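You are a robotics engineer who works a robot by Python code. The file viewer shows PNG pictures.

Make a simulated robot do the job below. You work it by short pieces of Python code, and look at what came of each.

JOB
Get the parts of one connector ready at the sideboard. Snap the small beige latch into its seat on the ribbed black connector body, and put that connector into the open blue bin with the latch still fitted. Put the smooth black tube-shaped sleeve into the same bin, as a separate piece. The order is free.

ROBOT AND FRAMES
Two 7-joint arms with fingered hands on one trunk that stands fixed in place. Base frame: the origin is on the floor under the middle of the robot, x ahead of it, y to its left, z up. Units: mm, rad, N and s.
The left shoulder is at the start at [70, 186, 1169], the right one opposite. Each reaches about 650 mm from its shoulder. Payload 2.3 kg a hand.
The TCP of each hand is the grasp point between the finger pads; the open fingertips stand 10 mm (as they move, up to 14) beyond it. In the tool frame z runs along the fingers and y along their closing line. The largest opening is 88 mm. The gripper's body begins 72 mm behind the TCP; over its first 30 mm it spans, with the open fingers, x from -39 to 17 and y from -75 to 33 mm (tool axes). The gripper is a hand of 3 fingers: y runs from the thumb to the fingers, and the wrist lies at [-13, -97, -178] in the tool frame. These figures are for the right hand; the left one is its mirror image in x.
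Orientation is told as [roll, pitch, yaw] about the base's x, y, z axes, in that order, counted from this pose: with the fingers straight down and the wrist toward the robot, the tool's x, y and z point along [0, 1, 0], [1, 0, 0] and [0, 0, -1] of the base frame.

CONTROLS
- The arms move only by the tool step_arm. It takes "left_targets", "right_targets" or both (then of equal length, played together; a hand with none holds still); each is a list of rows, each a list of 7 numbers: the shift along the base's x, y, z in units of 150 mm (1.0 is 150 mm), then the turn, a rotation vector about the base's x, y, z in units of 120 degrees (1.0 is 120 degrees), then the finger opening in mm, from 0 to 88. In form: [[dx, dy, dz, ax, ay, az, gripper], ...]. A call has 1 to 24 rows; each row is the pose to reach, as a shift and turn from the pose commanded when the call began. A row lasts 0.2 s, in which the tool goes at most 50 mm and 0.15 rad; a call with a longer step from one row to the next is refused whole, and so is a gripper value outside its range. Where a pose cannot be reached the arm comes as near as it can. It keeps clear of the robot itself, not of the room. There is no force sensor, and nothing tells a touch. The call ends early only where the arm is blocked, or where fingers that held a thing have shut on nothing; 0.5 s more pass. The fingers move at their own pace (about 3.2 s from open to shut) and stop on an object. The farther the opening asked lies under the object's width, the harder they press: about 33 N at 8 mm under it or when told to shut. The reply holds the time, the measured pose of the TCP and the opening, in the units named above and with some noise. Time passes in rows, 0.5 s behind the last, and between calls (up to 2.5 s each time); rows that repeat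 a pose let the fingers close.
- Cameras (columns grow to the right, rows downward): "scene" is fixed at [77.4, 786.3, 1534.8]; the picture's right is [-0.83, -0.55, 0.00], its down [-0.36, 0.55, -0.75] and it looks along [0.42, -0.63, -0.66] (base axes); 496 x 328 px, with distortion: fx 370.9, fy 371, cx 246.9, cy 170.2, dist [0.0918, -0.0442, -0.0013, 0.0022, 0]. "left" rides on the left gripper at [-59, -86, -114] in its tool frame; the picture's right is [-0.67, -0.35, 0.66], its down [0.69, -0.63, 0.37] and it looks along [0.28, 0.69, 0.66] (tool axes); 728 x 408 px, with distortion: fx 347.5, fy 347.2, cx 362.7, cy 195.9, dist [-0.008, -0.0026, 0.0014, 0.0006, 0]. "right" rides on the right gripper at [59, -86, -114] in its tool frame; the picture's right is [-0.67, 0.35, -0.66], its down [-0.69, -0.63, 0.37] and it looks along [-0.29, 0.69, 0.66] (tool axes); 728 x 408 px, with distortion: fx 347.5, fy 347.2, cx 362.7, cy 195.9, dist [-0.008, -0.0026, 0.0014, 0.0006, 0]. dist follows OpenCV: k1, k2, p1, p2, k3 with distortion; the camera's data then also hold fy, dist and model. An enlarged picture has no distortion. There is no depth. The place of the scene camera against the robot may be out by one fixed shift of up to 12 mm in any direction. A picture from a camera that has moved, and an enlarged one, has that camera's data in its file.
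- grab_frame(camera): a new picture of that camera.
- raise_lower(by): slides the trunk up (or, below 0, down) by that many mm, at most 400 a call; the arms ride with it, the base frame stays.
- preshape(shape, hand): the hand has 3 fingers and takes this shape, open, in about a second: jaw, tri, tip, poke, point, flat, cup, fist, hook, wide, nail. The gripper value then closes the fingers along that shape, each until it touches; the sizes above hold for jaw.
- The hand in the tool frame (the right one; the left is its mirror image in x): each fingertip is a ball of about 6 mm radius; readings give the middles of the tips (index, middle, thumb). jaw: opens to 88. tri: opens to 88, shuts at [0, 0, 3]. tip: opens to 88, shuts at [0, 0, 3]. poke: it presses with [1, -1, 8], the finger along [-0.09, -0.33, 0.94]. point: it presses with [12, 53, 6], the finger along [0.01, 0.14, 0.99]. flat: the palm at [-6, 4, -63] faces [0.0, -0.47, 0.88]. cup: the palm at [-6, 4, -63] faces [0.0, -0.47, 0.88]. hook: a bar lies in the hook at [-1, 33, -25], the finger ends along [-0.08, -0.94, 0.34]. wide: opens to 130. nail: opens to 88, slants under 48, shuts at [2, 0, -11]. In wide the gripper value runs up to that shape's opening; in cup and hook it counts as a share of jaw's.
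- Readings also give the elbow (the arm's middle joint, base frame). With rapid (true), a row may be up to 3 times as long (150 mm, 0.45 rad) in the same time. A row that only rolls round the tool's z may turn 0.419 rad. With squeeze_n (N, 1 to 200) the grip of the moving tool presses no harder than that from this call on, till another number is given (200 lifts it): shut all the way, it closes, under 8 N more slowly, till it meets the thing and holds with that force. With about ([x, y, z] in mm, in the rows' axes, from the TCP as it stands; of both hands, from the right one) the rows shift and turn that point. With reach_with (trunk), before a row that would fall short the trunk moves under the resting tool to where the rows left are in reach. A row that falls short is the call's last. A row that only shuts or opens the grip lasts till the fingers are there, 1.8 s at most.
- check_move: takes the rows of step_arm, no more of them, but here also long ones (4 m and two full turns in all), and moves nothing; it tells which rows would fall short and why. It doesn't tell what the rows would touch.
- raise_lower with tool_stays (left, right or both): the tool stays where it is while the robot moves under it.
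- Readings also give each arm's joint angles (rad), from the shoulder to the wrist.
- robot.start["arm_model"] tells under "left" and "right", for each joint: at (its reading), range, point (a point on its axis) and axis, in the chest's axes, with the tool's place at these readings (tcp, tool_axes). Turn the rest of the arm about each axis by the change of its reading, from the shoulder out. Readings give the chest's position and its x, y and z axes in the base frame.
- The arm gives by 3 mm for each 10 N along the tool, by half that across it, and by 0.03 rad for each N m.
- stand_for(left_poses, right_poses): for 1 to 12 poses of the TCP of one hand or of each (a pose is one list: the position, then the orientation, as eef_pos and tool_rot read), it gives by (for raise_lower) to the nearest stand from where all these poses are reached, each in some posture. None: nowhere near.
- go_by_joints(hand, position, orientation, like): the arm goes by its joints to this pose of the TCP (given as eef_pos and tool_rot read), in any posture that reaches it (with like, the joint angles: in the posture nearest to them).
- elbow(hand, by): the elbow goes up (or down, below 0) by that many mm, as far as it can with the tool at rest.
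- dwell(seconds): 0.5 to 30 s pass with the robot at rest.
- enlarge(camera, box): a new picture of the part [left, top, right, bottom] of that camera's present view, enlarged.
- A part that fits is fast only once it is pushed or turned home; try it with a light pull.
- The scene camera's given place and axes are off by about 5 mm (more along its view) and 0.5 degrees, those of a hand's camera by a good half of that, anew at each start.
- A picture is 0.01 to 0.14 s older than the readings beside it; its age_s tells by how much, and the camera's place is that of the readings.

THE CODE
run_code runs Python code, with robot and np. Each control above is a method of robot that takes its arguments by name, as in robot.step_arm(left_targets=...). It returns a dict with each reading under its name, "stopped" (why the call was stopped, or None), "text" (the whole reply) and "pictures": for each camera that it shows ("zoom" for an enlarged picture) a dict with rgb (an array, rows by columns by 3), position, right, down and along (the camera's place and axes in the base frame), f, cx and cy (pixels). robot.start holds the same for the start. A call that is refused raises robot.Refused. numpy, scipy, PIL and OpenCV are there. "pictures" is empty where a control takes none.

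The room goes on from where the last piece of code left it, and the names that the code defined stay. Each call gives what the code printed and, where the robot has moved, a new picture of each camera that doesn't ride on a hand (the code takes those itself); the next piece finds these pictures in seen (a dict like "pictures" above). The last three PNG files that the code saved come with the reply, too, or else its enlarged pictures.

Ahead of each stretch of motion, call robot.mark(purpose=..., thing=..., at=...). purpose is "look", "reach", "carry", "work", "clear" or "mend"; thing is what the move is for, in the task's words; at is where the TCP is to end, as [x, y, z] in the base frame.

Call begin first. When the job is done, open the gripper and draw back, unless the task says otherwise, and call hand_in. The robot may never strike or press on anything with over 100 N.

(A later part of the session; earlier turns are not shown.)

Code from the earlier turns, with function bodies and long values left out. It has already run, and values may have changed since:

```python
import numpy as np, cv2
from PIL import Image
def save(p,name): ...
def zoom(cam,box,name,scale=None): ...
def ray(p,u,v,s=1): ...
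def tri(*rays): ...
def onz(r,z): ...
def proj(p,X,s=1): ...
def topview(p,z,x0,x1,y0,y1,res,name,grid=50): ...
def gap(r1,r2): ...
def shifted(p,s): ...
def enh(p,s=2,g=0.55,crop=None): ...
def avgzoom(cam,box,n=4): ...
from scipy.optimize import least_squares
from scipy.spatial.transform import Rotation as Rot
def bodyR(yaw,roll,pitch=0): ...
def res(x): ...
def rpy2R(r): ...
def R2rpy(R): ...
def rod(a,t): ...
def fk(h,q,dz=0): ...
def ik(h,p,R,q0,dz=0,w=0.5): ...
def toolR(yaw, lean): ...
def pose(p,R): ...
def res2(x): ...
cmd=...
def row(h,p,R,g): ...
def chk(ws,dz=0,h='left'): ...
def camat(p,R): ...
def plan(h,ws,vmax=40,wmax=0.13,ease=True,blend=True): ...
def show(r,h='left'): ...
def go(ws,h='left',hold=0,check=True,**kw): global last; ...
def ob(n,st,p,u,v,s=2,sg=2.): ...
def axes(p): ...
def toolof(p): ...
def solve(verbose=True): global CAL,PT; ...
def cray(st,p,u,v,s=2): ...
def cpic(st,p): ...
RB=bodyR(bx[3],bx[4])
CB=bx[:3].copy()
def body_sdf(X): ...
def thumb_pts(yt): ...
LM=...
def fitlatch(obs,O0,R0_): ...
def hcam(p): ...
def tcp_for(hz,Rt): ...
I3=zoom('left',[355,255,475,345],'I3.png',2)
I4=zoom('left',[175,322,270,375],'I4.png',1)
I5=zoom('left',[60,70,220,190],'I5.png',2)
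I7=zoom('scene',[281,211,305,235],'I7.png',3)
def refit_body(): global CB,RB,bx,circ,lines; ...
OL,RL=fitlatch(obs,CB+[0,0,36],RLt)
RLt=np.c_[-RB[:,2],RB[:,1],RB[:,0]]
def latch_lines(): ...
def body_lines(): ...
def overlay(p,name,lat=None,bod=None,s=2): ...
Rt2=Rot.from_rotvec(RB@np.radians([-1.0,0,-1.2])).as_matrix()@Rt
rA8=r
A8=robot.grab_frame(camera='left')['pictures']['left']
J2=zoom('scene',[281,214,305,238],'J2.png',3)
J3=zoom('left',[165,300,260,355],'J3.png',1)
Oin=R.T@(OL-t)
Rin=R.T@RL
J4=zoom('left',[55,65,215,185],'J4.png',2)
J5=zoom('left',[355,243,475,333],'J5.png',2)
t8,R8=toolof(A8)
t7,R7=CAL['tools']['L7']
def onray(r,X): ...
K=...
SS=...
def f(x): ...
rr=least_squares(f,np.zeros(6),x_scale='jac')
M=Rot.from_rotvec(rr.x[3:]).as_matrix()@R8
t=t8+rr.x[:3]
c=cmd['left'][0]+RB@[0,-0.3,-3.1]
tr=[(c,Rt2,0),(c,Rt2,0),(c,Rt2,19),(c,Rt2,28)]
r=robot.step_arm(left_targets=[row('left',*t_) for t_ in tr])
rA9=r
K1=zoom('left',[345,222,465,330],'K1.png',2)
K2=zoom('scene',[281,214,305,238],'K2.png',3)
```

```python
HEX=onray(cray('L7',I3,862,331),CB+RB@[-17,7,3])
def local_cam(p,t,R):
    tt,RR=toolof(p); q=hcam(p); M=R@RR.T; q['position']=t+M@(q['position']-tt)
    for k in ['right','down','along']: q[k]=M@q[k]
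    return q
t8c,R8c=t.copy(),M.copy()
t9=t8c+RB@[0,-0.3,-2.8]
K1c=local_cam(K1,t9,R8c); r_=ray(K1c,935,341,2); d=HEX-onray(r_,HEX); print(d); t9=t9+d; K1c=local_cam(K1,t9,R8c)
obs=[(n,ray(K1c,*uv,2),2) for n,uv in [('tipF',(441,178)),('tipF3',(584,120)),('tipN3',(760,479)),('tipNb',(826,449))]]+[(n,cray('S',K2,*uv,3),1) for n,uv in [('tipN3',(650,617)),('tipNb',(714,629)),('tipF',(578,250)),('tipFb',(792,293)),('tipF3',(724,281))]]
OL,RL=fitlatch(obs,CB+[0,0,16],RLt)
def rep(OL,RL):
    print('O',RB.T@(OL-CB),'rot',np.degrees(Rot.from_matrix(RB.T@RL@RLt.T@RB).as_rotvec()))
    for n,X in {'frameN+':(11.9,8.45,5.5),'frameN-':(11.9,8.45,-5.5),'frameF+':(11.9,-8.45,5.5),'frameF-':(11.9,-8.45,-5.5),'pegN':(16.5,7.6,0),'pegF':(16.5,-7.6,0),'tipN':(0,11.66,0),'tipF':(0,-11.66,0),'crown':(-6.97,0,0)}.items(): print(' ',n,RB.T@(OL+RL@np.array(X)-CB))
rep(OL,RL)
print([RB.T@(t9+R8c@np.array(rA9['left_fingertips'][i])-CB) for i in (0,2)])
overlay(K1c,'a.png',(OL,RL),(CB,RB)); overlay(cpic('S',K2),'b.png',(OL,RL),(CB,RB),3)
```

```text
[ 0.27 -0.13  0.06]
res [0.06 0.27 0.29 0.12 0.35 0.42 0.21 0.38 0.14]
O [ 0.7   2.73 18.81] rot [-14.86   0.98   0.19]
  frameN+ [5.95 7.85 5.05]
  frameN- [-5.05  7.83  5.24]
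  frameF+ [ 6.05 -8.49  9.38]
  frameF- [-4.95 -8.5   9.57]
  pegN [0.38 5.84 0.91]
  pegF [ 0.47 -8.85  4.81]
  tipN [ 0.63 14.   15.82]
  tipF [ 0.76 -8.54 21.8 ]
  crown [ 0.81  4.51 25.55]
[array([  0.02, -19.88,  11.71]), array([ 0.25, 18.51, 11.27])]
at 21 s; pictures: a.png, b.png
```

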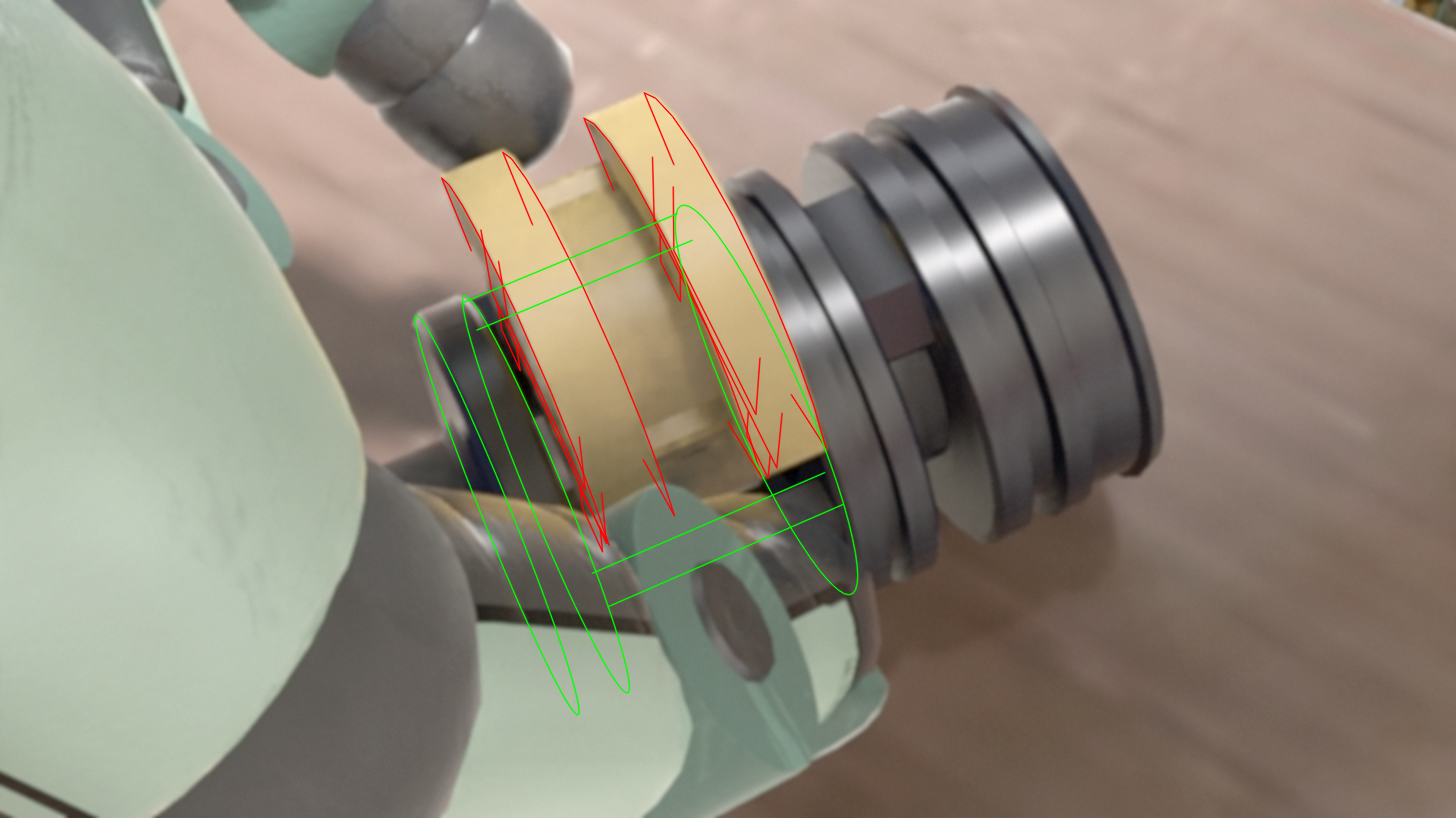

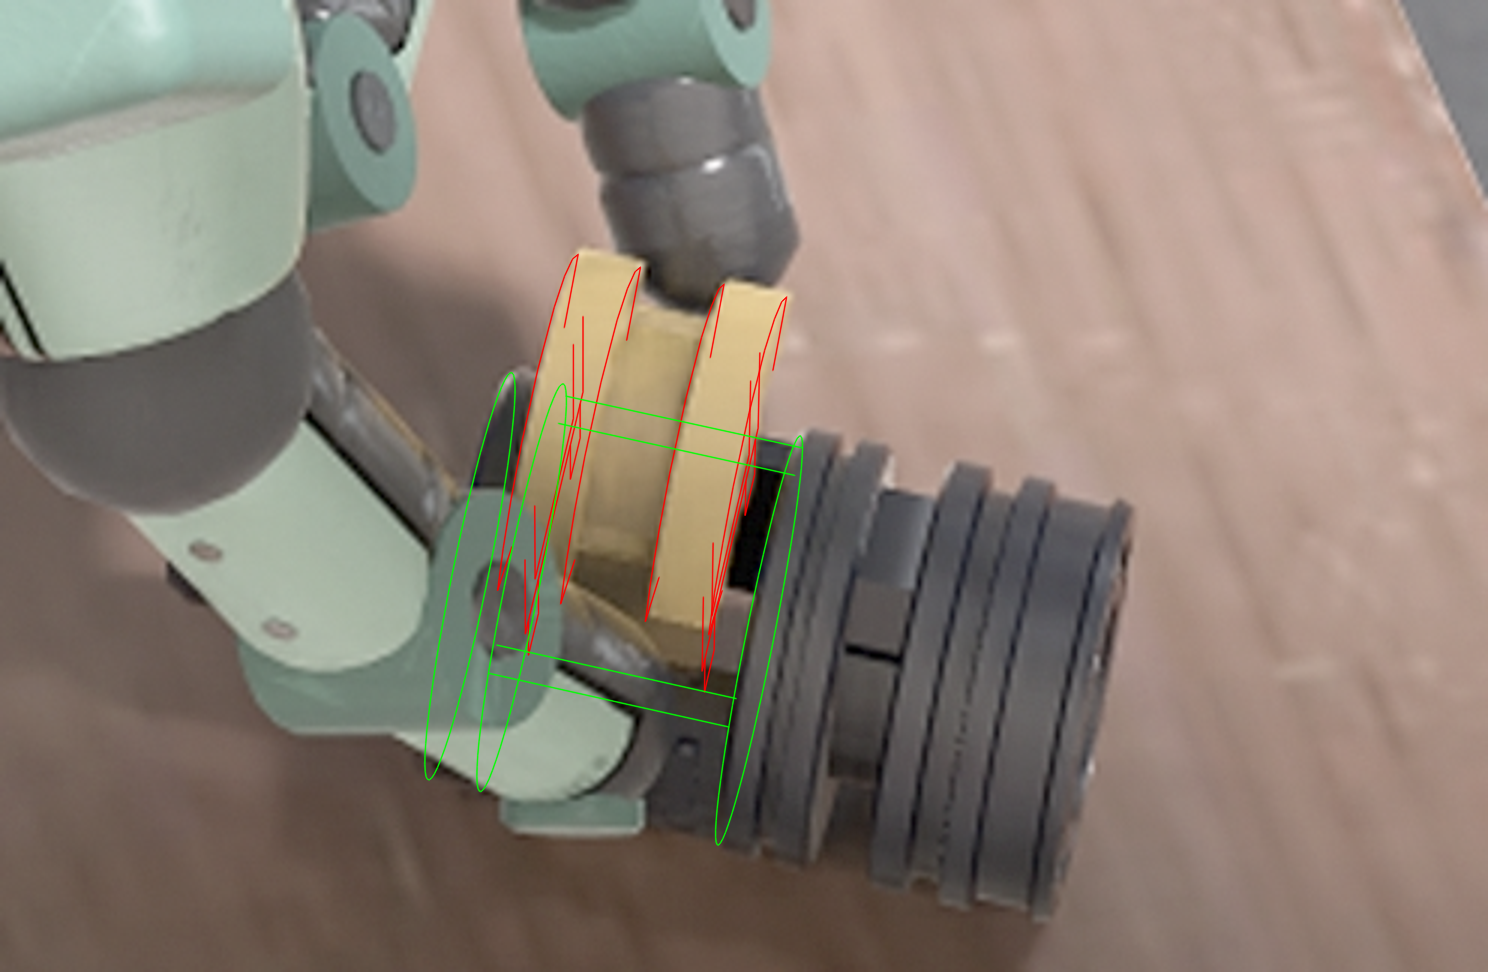

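```python
c=cmd['left'][0]; c2=c+RB@[0,2.0,3.5]
robot.mark(purpose='mend',thing='small beige latch',at=[float(v) for v in c2])
tr=[(c+RB@[0,0.3,1.5],Rt2,23),(c+RB@[0,1.0,3.0],Rt2,18),(c2,Rt2,18),(c2,Rt2,18)]
r=robot.step_arm(left_targets=[row('left',*t_) for t_ in tr],squeeze_n=2); cmd['left']=[c2,Rt2,18]; show(r); print(r['text'] if r['stopped'] else ''); rA10=r
M1=zoom('left',[345,222,465,330],'M1.png',2)
M2=zoom('scene',[281,214,305,238],'M2.png',3)
```

```text
stopped: None | pos [322.7, 228.6, 830.8] rot [-0.601, -0.01, -1.269] gap 19.0 
 tips [[-0.2, 15.3, 2.9], [6.3, -2.6, -40.9], [-0.3, -13.0, 2.1]] 
 q [1.447, 0.213, -0.529, 0.929, -1.984, 1.555, 1.058] elbow [286.3, 245.2, 1123.9] chest [7.0, 2.0, 1168.6]

M1.png (409, 728, 3) {'position': array([311.8, 315.8, 958.4]), 'right': array([-0.98,  0.06, -0.16]), 'down': array([ 0.16,  0.7 , -0.69]), 'along': array([ 0.08, -0.71, -0.7 ]), 'f': 1313.8, 'cx': 204.0, 'cy': -98.6, 'age_s': 0.016}
M2.png (324, 496, 3) {'position': array([  77.4,  786.3, 1534.8]), 'right': array([-0.83, -0.55,  0.  ]), 'down': array([-0.36,  0.55, -0.75]), 'along': array([ 0.42, -0.63, -0.66]), 'f': 5022.4, 'cx': -373.5, 'cy': -590.9, 'age_s': 0.043}
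at 22 s; pictures: scene, M1.png, M2.png
```

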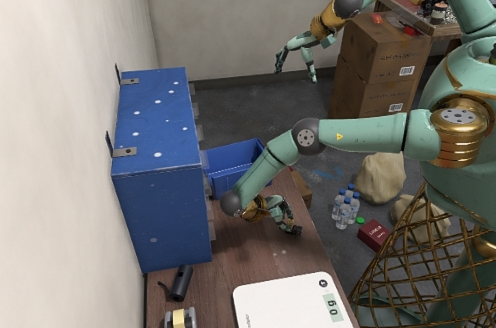

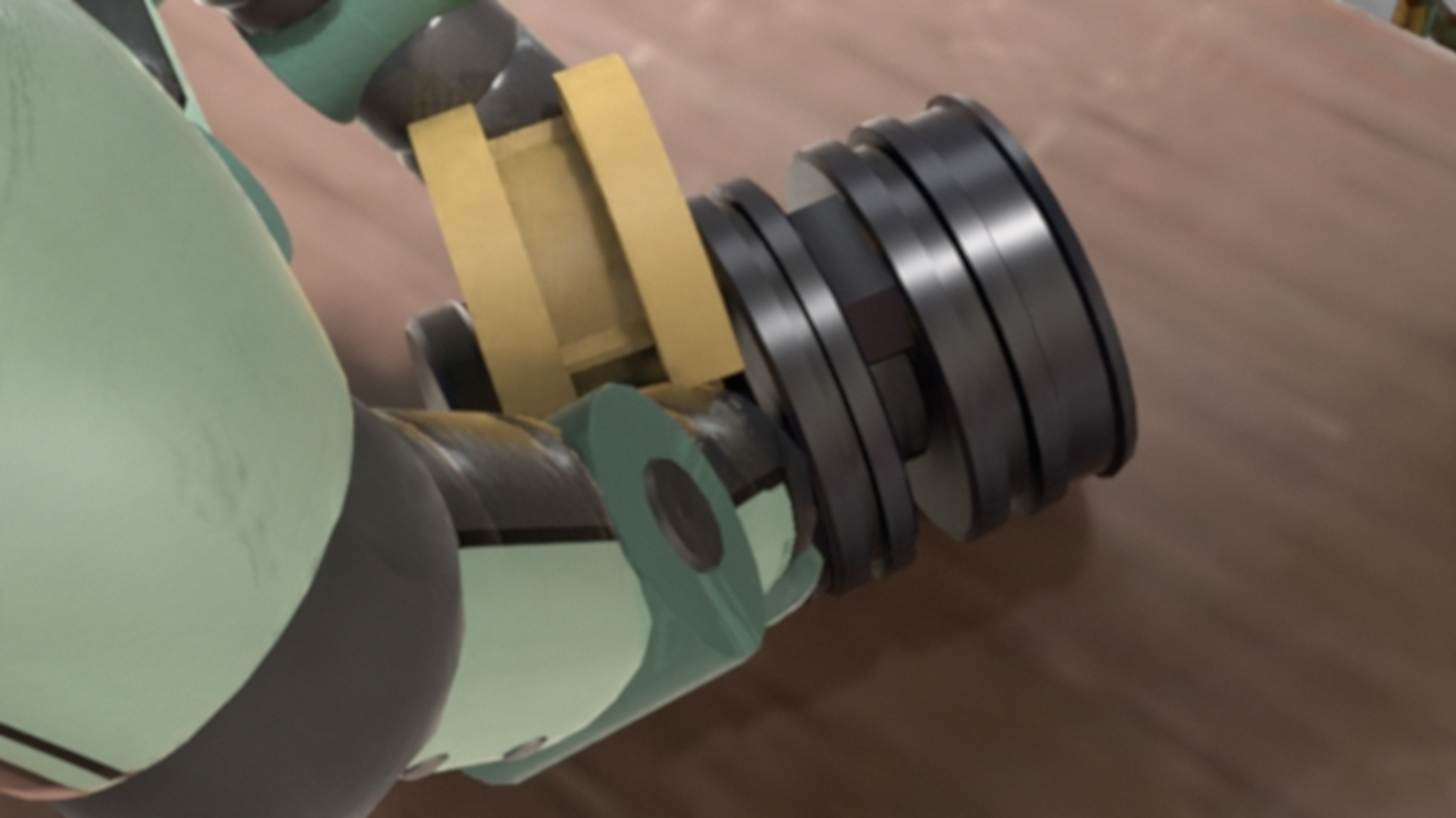

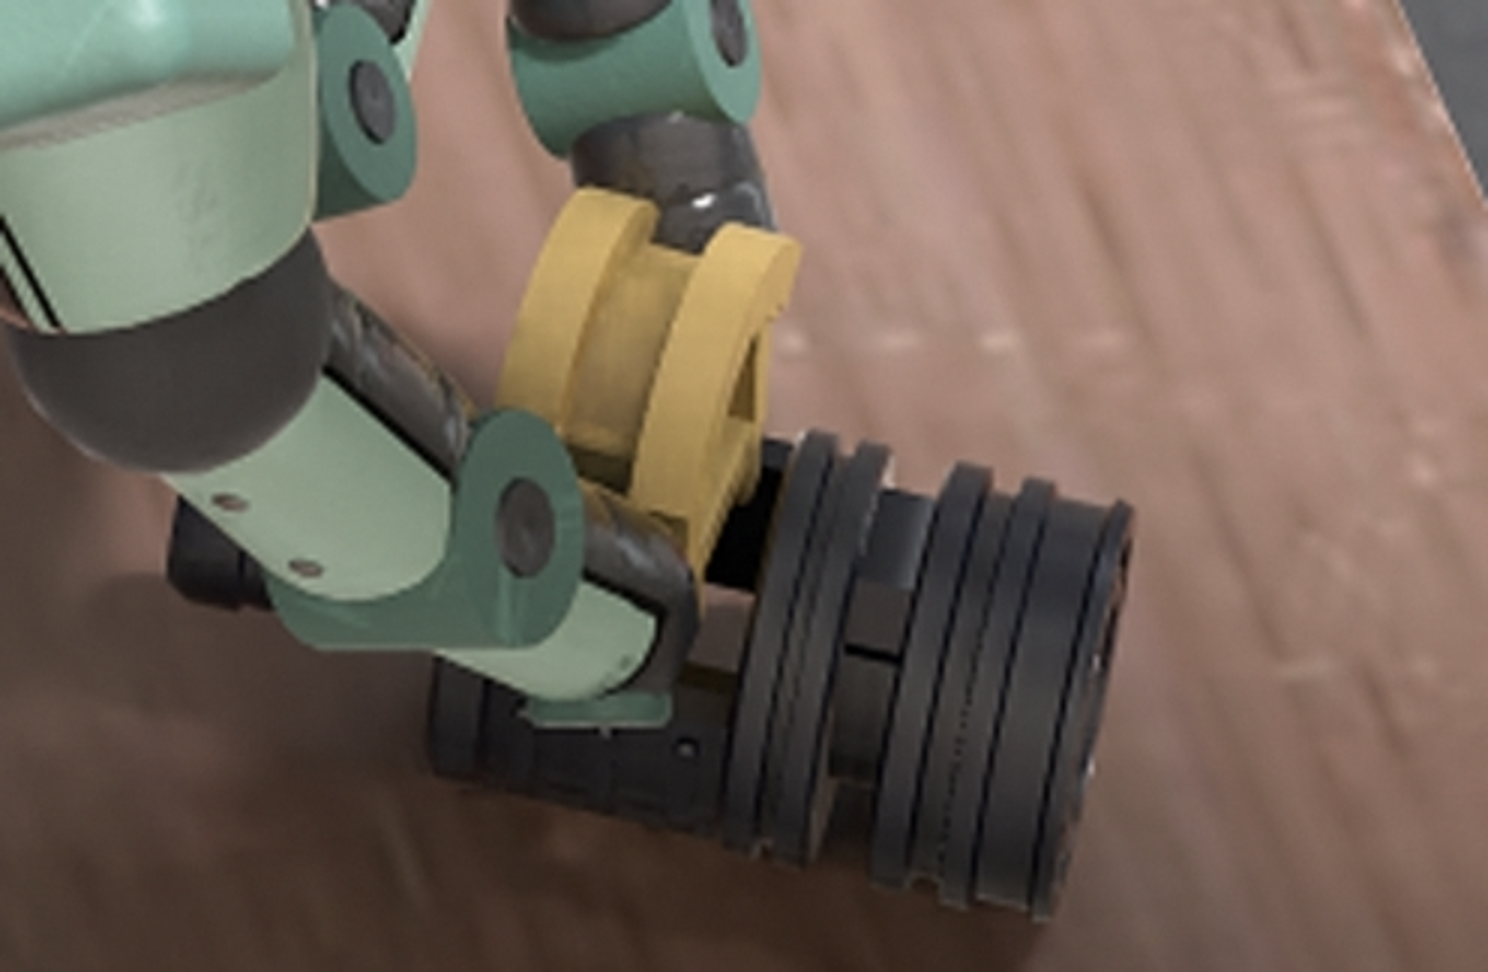

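```python
t10=t9+RB@[0,2.2,3.1]
M1c=local_cam(M1,t10,R8c); r_=ray(M1c,914,345,2); d=HEX-onray(r_,HEX); print(d); t10=t10+d; M1c=local_cam(M1,t10,R8c)
obs=[(n,ray(M1c,*uv,2),2) for n,uv in [('tipF',(408,127)),('tipF3',(552,77)),('tipN3',(673,389)),('tipNb',(745,371))]]+[(n,cray('S',M2,*uv,3),1) for n,uv in [('tipN3',(627,505)),('tipNb',(690,520)),((10,-5.6,-5.5),(757,422)),((16.55,-4.7,-5.4),(750,503)),((-4.55,-7.7,6.49),(580,188))]]
OL,RL=fitlatch(obs,CB+[0,0,20],RLt); rep(OL,RL)
print([RB.T@(t10+R8c@np.array(rA10['left_fingertips'][i])-CB) for i in (0,2)])
overlay(M1c,'a.png',(OL,RL),(CB,RB)); overlay(cpic('S',M2),'b.png',(OL,RL),(CB,RB),3)
```

```text
[-0.35 -0.1   0.1 ]
res [0.25 0.22 0.33 0.53 0.17 0.25 0.17 0.15 0.3 ]
O [ 1.69 -0.28 22.89] rot [-0.94  3.89 -5.82]
  frameN+ [ 7.18  7.41 10.49]
  frameN- [-3.74  8.53 11.22]
  frameF+ [ 5.48 -9.4  10.82]
  frameF- [-5.44 -8.28 11.55]
  pegN [1.32 7.07 6.28]
  pegF [-0.21 -8.05  6.58]
  tipN [ 2.86 11.32 22.66]
  tipF [  0.51 -11.88  23.12]
  crown [ 2.17 -0.19 29.84]
[array([  0.23, -14.17,  15.19]), array([ 0.46, 14.14, 15.52])]
at 22 s; pictures: a.png, b.png
```

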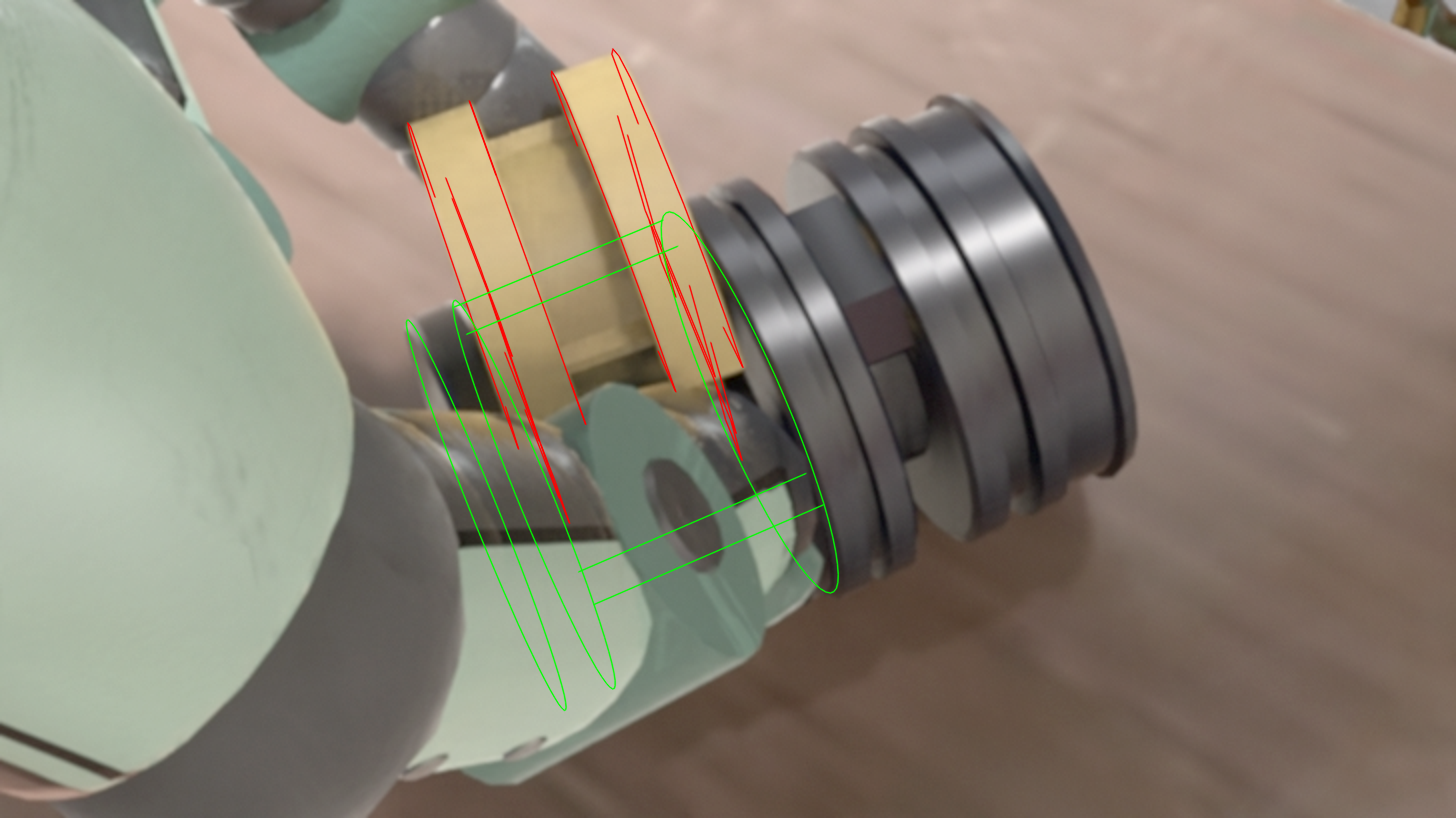

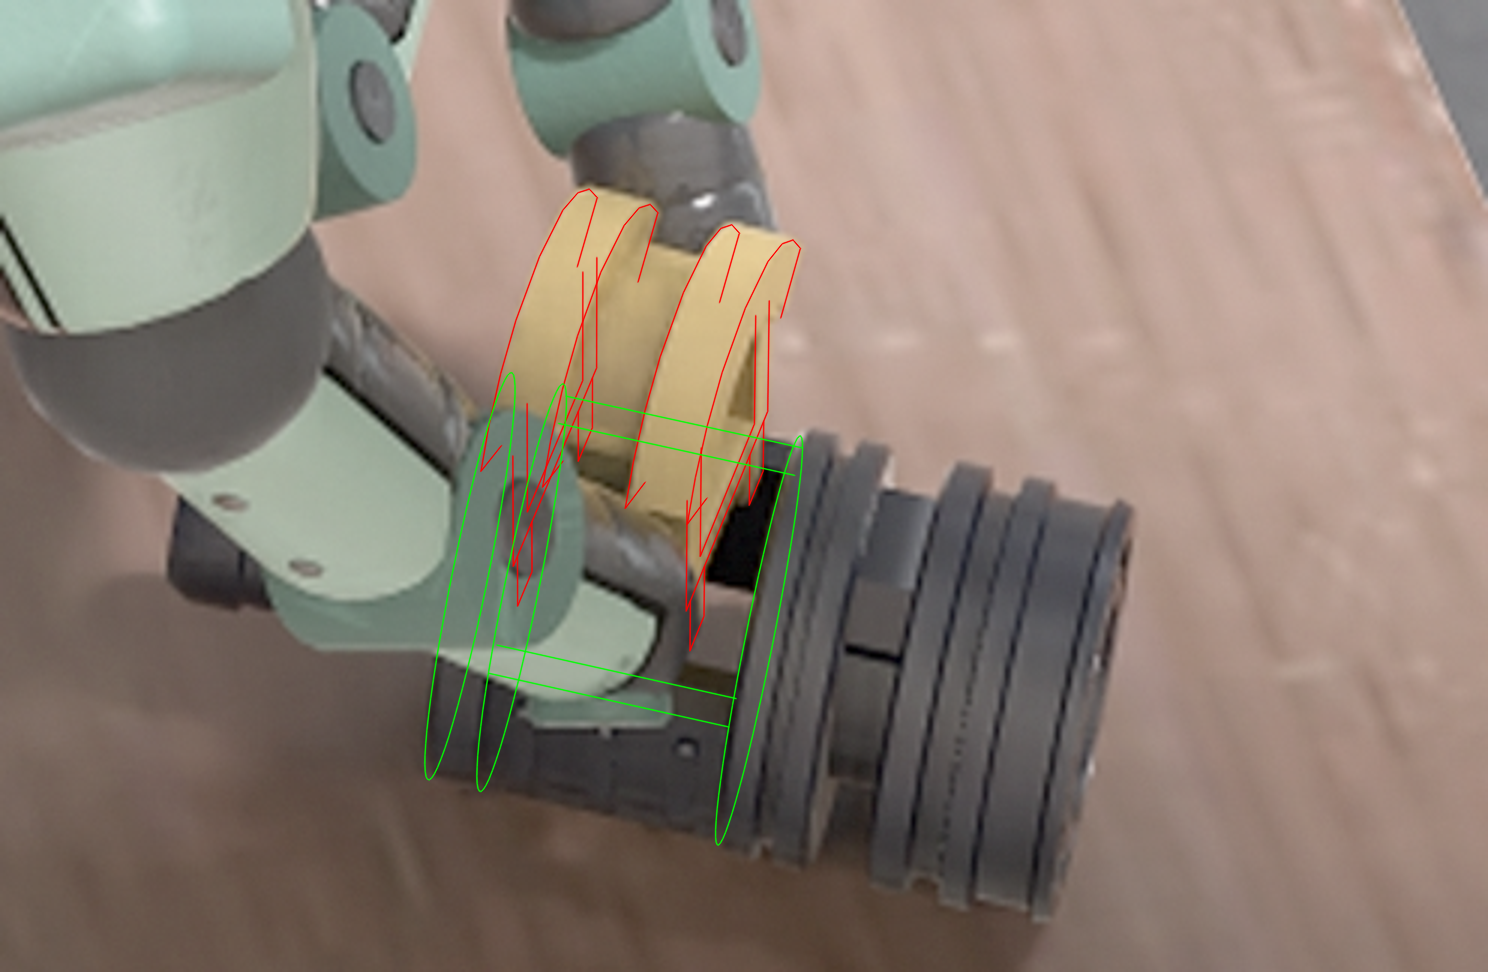

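```python
dR=Rot.from_rotvec(RB@np.radians([0.7,-3.6,5.5])).as_matrix()
piv=OL+RL@[12,0,0]; new=CB+RB@[0,0.2,6.8]
sh_=(new+dR@(t10-piv))-t10; print(RB.T@sh_)
c=cmd['left'][0]; c2=c+sh_; Rt3=dR@Rt2
robot.mark(purpose='carry',thing='small beige latch',at=[float(v) for v in c2])
Rh=Rot.from_rotvec(0.6*Rot.from_matrix(dR).as_rotvec()).as_matrix()@Rt2
tr=[(c+sh_*[.6,.6,.1],Rh,18),(c+sh_*[1,1,.25],Rt3,18),(c+sh_*[1,1,.65],Rt3,18),(c2,Rt3,18)]
r=robot.step_arm(left_targets=[row('left',*t_) for t_ in tr]); cmd['left']=[c2,Rt3,18]; show(r); print(r['text'] if r['stopped'] else ''); rA11=r
N1=zoom('left',[345,222,465,330],'N1.png',2)
N2=zoom('scene',[281,214,305,238],'N2.png',3)
t11=t10+sh_; R11=dR@R8c
```

```text
[-1.42  0.63 -4.05]
stopped: None | pos [321.2, 229.6, 828.7] rot [-0.537, 0.0, -1.176] gap 17.1 
 tips [[-0.5, 15.5, 2.4], [6.9, -3.4, -42.2], [-0.3, -13.0, 2.1]] 
 q [1.52, 0.206, -0.522, 1.124, -1.922, 1.442, 0.956] elbow [290.2, 244.9, 1136.8] chest [7.1, 2.1, 1168.6]

N1.png (409, 728, 3) {'position': array([295.2, 309.8, 956.2]), 'right': array([-0.97, -0.03, -0.22]), 'down': array([ 0.13,  0.73, -0.67]), 'along': array([ 0.18, -0.68, -0.71]), 'f': 1313.8, 'cx': 204.0, 'cy': -98.6, 'age_s': 0.019}
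N2.png (324, 496, 3) {'position': array([  77.4,  786.3, 1534.8]), 'right': array([-0.83, -0.55,  0.  ]), 'down': array([-0.36,  0.55, -0.75]), 'along': array([ 0.42, -0.63, -0.66]), 'f': 5022.4, 'cx': -373.5, 'cy': -590.9, 'age_s': 0.046}
at 23 s; pictures: scene, N1.png, N2.png
```

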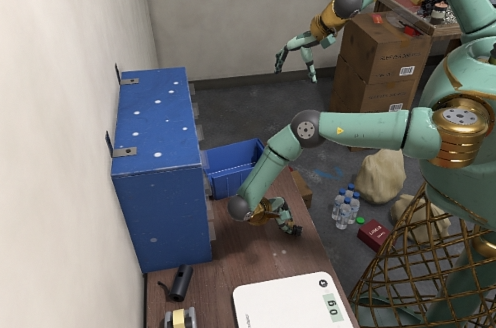

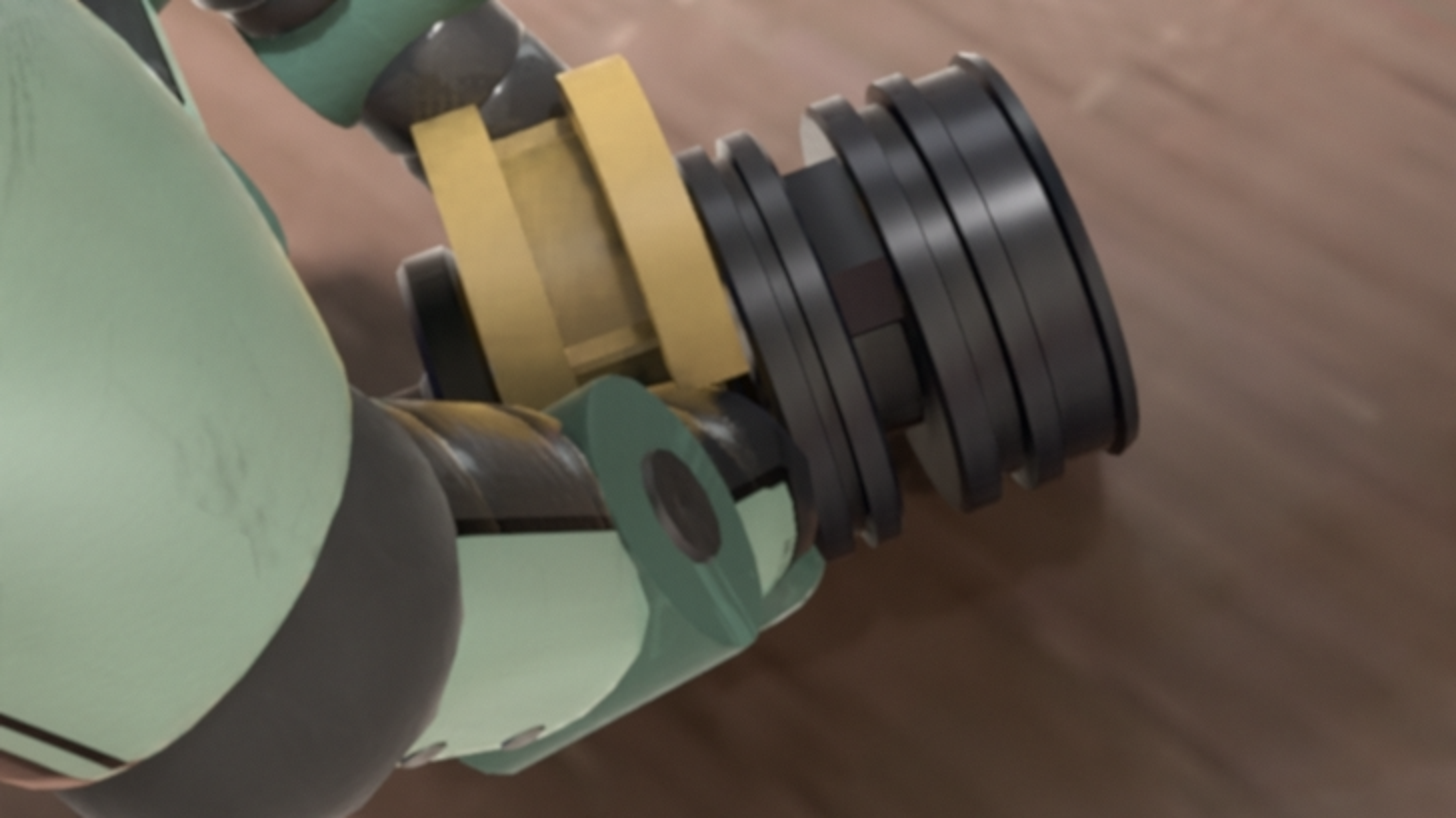

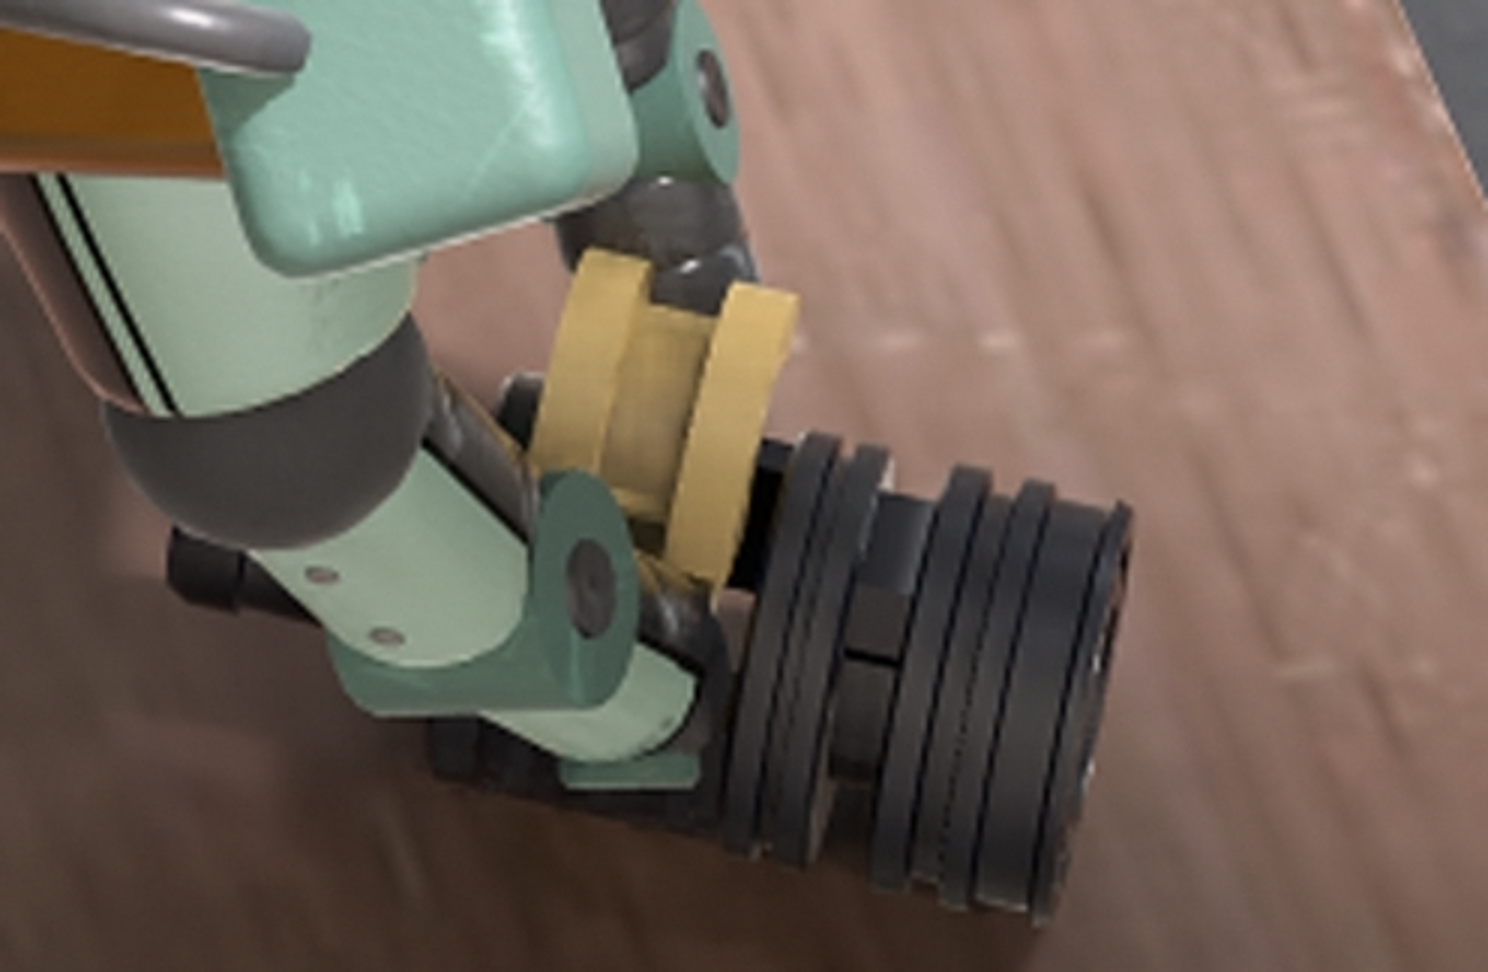

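```python
N1c=local_cam(N1,t11,R11); r_=ray(N1c,902,318,2); d=HEX-onray(r_,HEX); print(d); t11=t11+d; N1c=local_cam(N1,t11,R11)
obs=[(n,ray(N1c,*uv,2),2) for n,uv in [('tipF',(411,128)),('tipF3',(556,77)),('tipN3',(677,390)),('tipNb',(751,371))]]+[(n,cray('S',N2,*uv,3),1) for n,uv in [('tipN3',(660,571)),('tipNb',(725,584)),((-4.55,-7.7,6.49),(586,249)),((-4.55,-7.7,-6.49),(799,294))]]
OL,RL=fitlatch(obs,CB+[0,0,20],RLt); rep(OL,RL)
print([RB.T@(t11+R11@np.array(rA11['left_fingertips'][i])-CB) for i in (0,2)])
```

```text
[ 0.05 -0.02  0.01]
res [0.15 0.18 0.52 0.37 0.4  0.27 0.18 0.23]
O [-0.02  1.06 19.7 ] rot [ 0.11 -0.45 -0.3 ]
  frameN+ [5.61 9.5  7.86]
  frameN- [-5.39  9.56  7.78]
  frameF+ [ 5.53 -7.4   7.83]
  frameF- [-5.47 -7.34  7.74]
  pegN [0.15 8.69 3.22]
  pegF [ 0.07 -6.51  3.19]
  tipN [ 0.04 12.72 19.73]
  tipF [ -0.08 -10.6   19.68]
  crown [-0.08  1.05 26.67]
[array([  0.49, -13.83,  11.49]), array([-2.05, 14.56, 11.51])]
at 23 s; pictures: none, as the robot has not moved
```

```python
c=cmd['left'][0]; c1=c+RB@[0,-0.6,-0.3]; c2=c+RB@[0,-1.3,-0.3]
tr=[(c1,Rt3,18),(c1,Rt3,18),(c+RB@[0,-1.0,-0.3],Rt3,21.5),(c2,Rt3,21.5),(c2,Rt3,25),(c2,Rt3,32)]
r=robot.step_arm(left_targets=[row('left',*t_) for t_ in tr]); cmd['left']=[c2,Rt3,32]; show(r); print(r['text'] if r['stopped'] else ''); rA12=r
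O1=zoom('left',[345,222,465,330],'O1.png',2)
O2=zoom('scene',[281,214,305,238],'O2.png',3)
t12=t11+(c2-c)
```

```text
stopped: None | pos [321.3, 226.1, 828.0] rot [-0.539, 0.0, -1.176] gap 30.0 
 tips [[0.0, 22.3, 4.2], [7.1, -3.4, -39.8], [-0.2, -21.5, 1.9]] 
 q [1.522, 0.202, -0.522, 1.133, -1.92, 1.438, 0.955] elbow [290.5, 245.1, 1136.2] chest [6.9, 2.0, 1168.6]

O1.png (409, 728, 3) {'position': array([294.4, 309.1, 956.3]), 'right': array([-0.97, -0.03, -0.22]), 'down': array([ 0.13,  0.73, -0.67]), 'along': array([ 0.18, -0.68, -0.71]), 'f': 1313.8, 'cx': 204.0, 'cy': -98.6, 'age_s': 0.041}
O2.png (324, 496, 3) {'position': array([  77.4,  786.3, 1534.8]), 'right': array([-0.83, -0.55,  0.  ]), 'down': array([-0.36,  0.55, -0.75]), 'along': array([ 0.42, -0.63, -0.66]), 'f': 5022.4, 'cx': -373.5, 'cy': -590.9, 'age_s': 0.034}
at 25 s; pictures: scene, O1.png, O2.png
```

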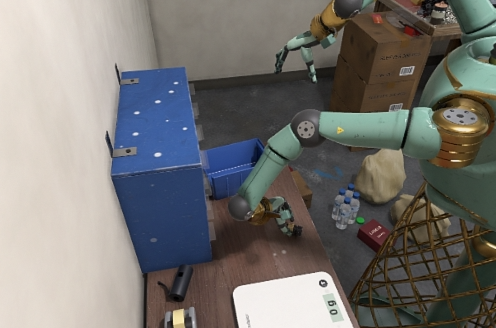

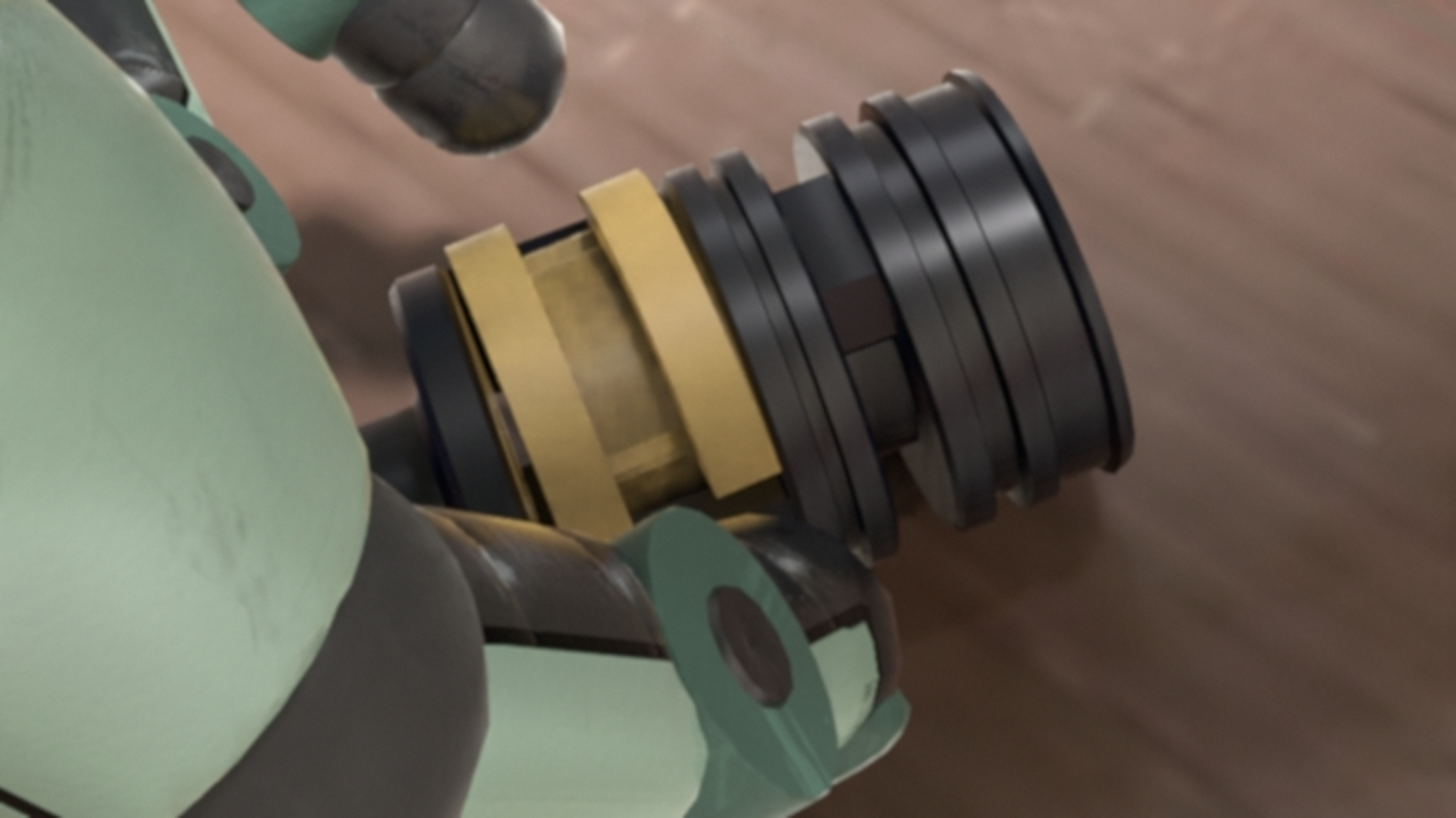

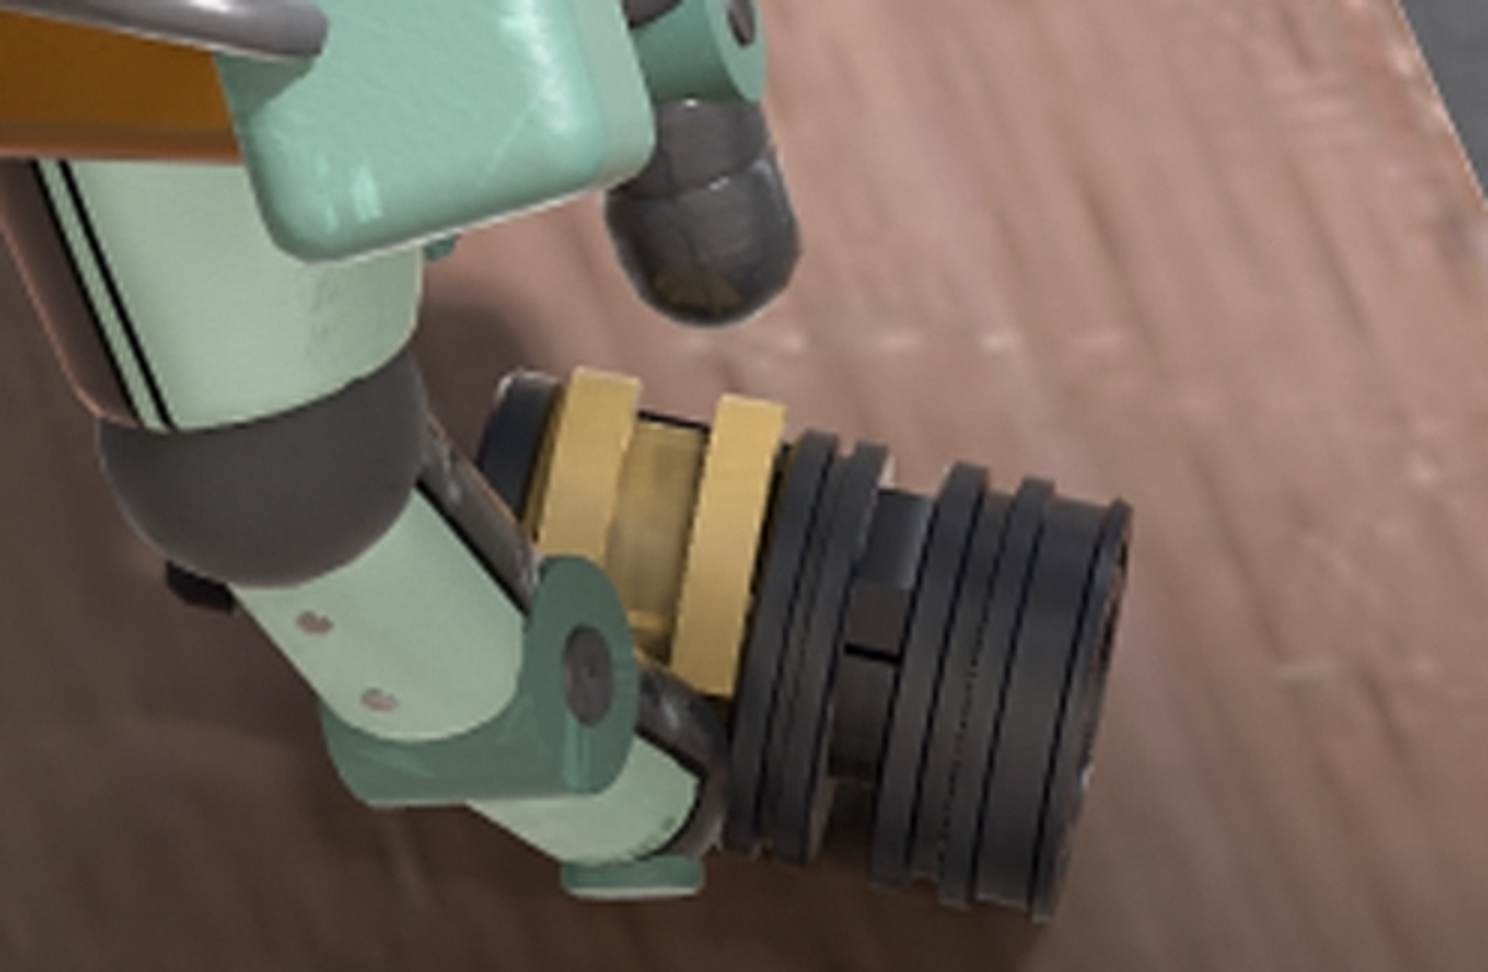

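```python
O1c=local_cam(O1,t12,R11); r_=ray(O1c,896,333,2); d=HEX-onray(r_,HEX); print(d); t12=t12+d; O1c=local_cam(O1,t12,R11)
obs=[(n,ray(O1c,*uv,2),2) for n,uv in [('tipF',(443,247)),('tipF3',(578,194)),('tipN3',(717,500)),('tipNb',(783,472))]]+[(n,cray('S',O2,*uv,3),1) for n,uv in [('tipNb',(731,697)),((-2.47,-10.05,6.49),(576,367)),((-2.47,-10.05,-6.49),(786,405))]]
OL,RL=fitlatch(obs,CB+[0,0,10],RLt); rep(OL,RL)
for X,r_ in [(LM['tipNb'],cray('S',O2,731,697,3)),(LM['tipNb'],ray(O1c,783,472,2)),(LM['tipF'],ray(O1c,443,247,2))]:
    o=RB.T@(r_[0]-CB); d=RB.T@r_[1]; print(o+d*(X[1]-o[1])/d[1])
overlay(O1c,'a.png',(OL,RL),(CB,RB)); overlay(cpic('S',O2),'b.png',(CB+[0,0,6.3],RLt),(CB,RB),3)
```

```text
[-0.84  0.03 -0.05]
res [0.14 0.12 0.13 0.21 0.18 0.24 0.14]
O [-0.53  1.24  9.12] rot [ 0.79 -0.04  2.58]
  frameN+ [ 4.58 10.1  -2.66]
  frameN- [-6.4   9.6  -2.67]
  frameF+ [ 5.34 -6.79 -2.89]
  frameF- [-5.64 -7.28 -2.9 ]
  pegN [-0.87  9.06 -7.28]
  pegF [-0.19 -6.12 -7.49]
  tipN [-1.06 12.89  9.28]
  tipF [ -0.01 -10.4    8.96]
  crown [-0.54  1.15 16.08]
[-7.39 11.66  7.88]
[-7.77 11.66  7.67]
[  6.48 -11.66   6.91]
at 25 s; pictures: a.png, b.png
```

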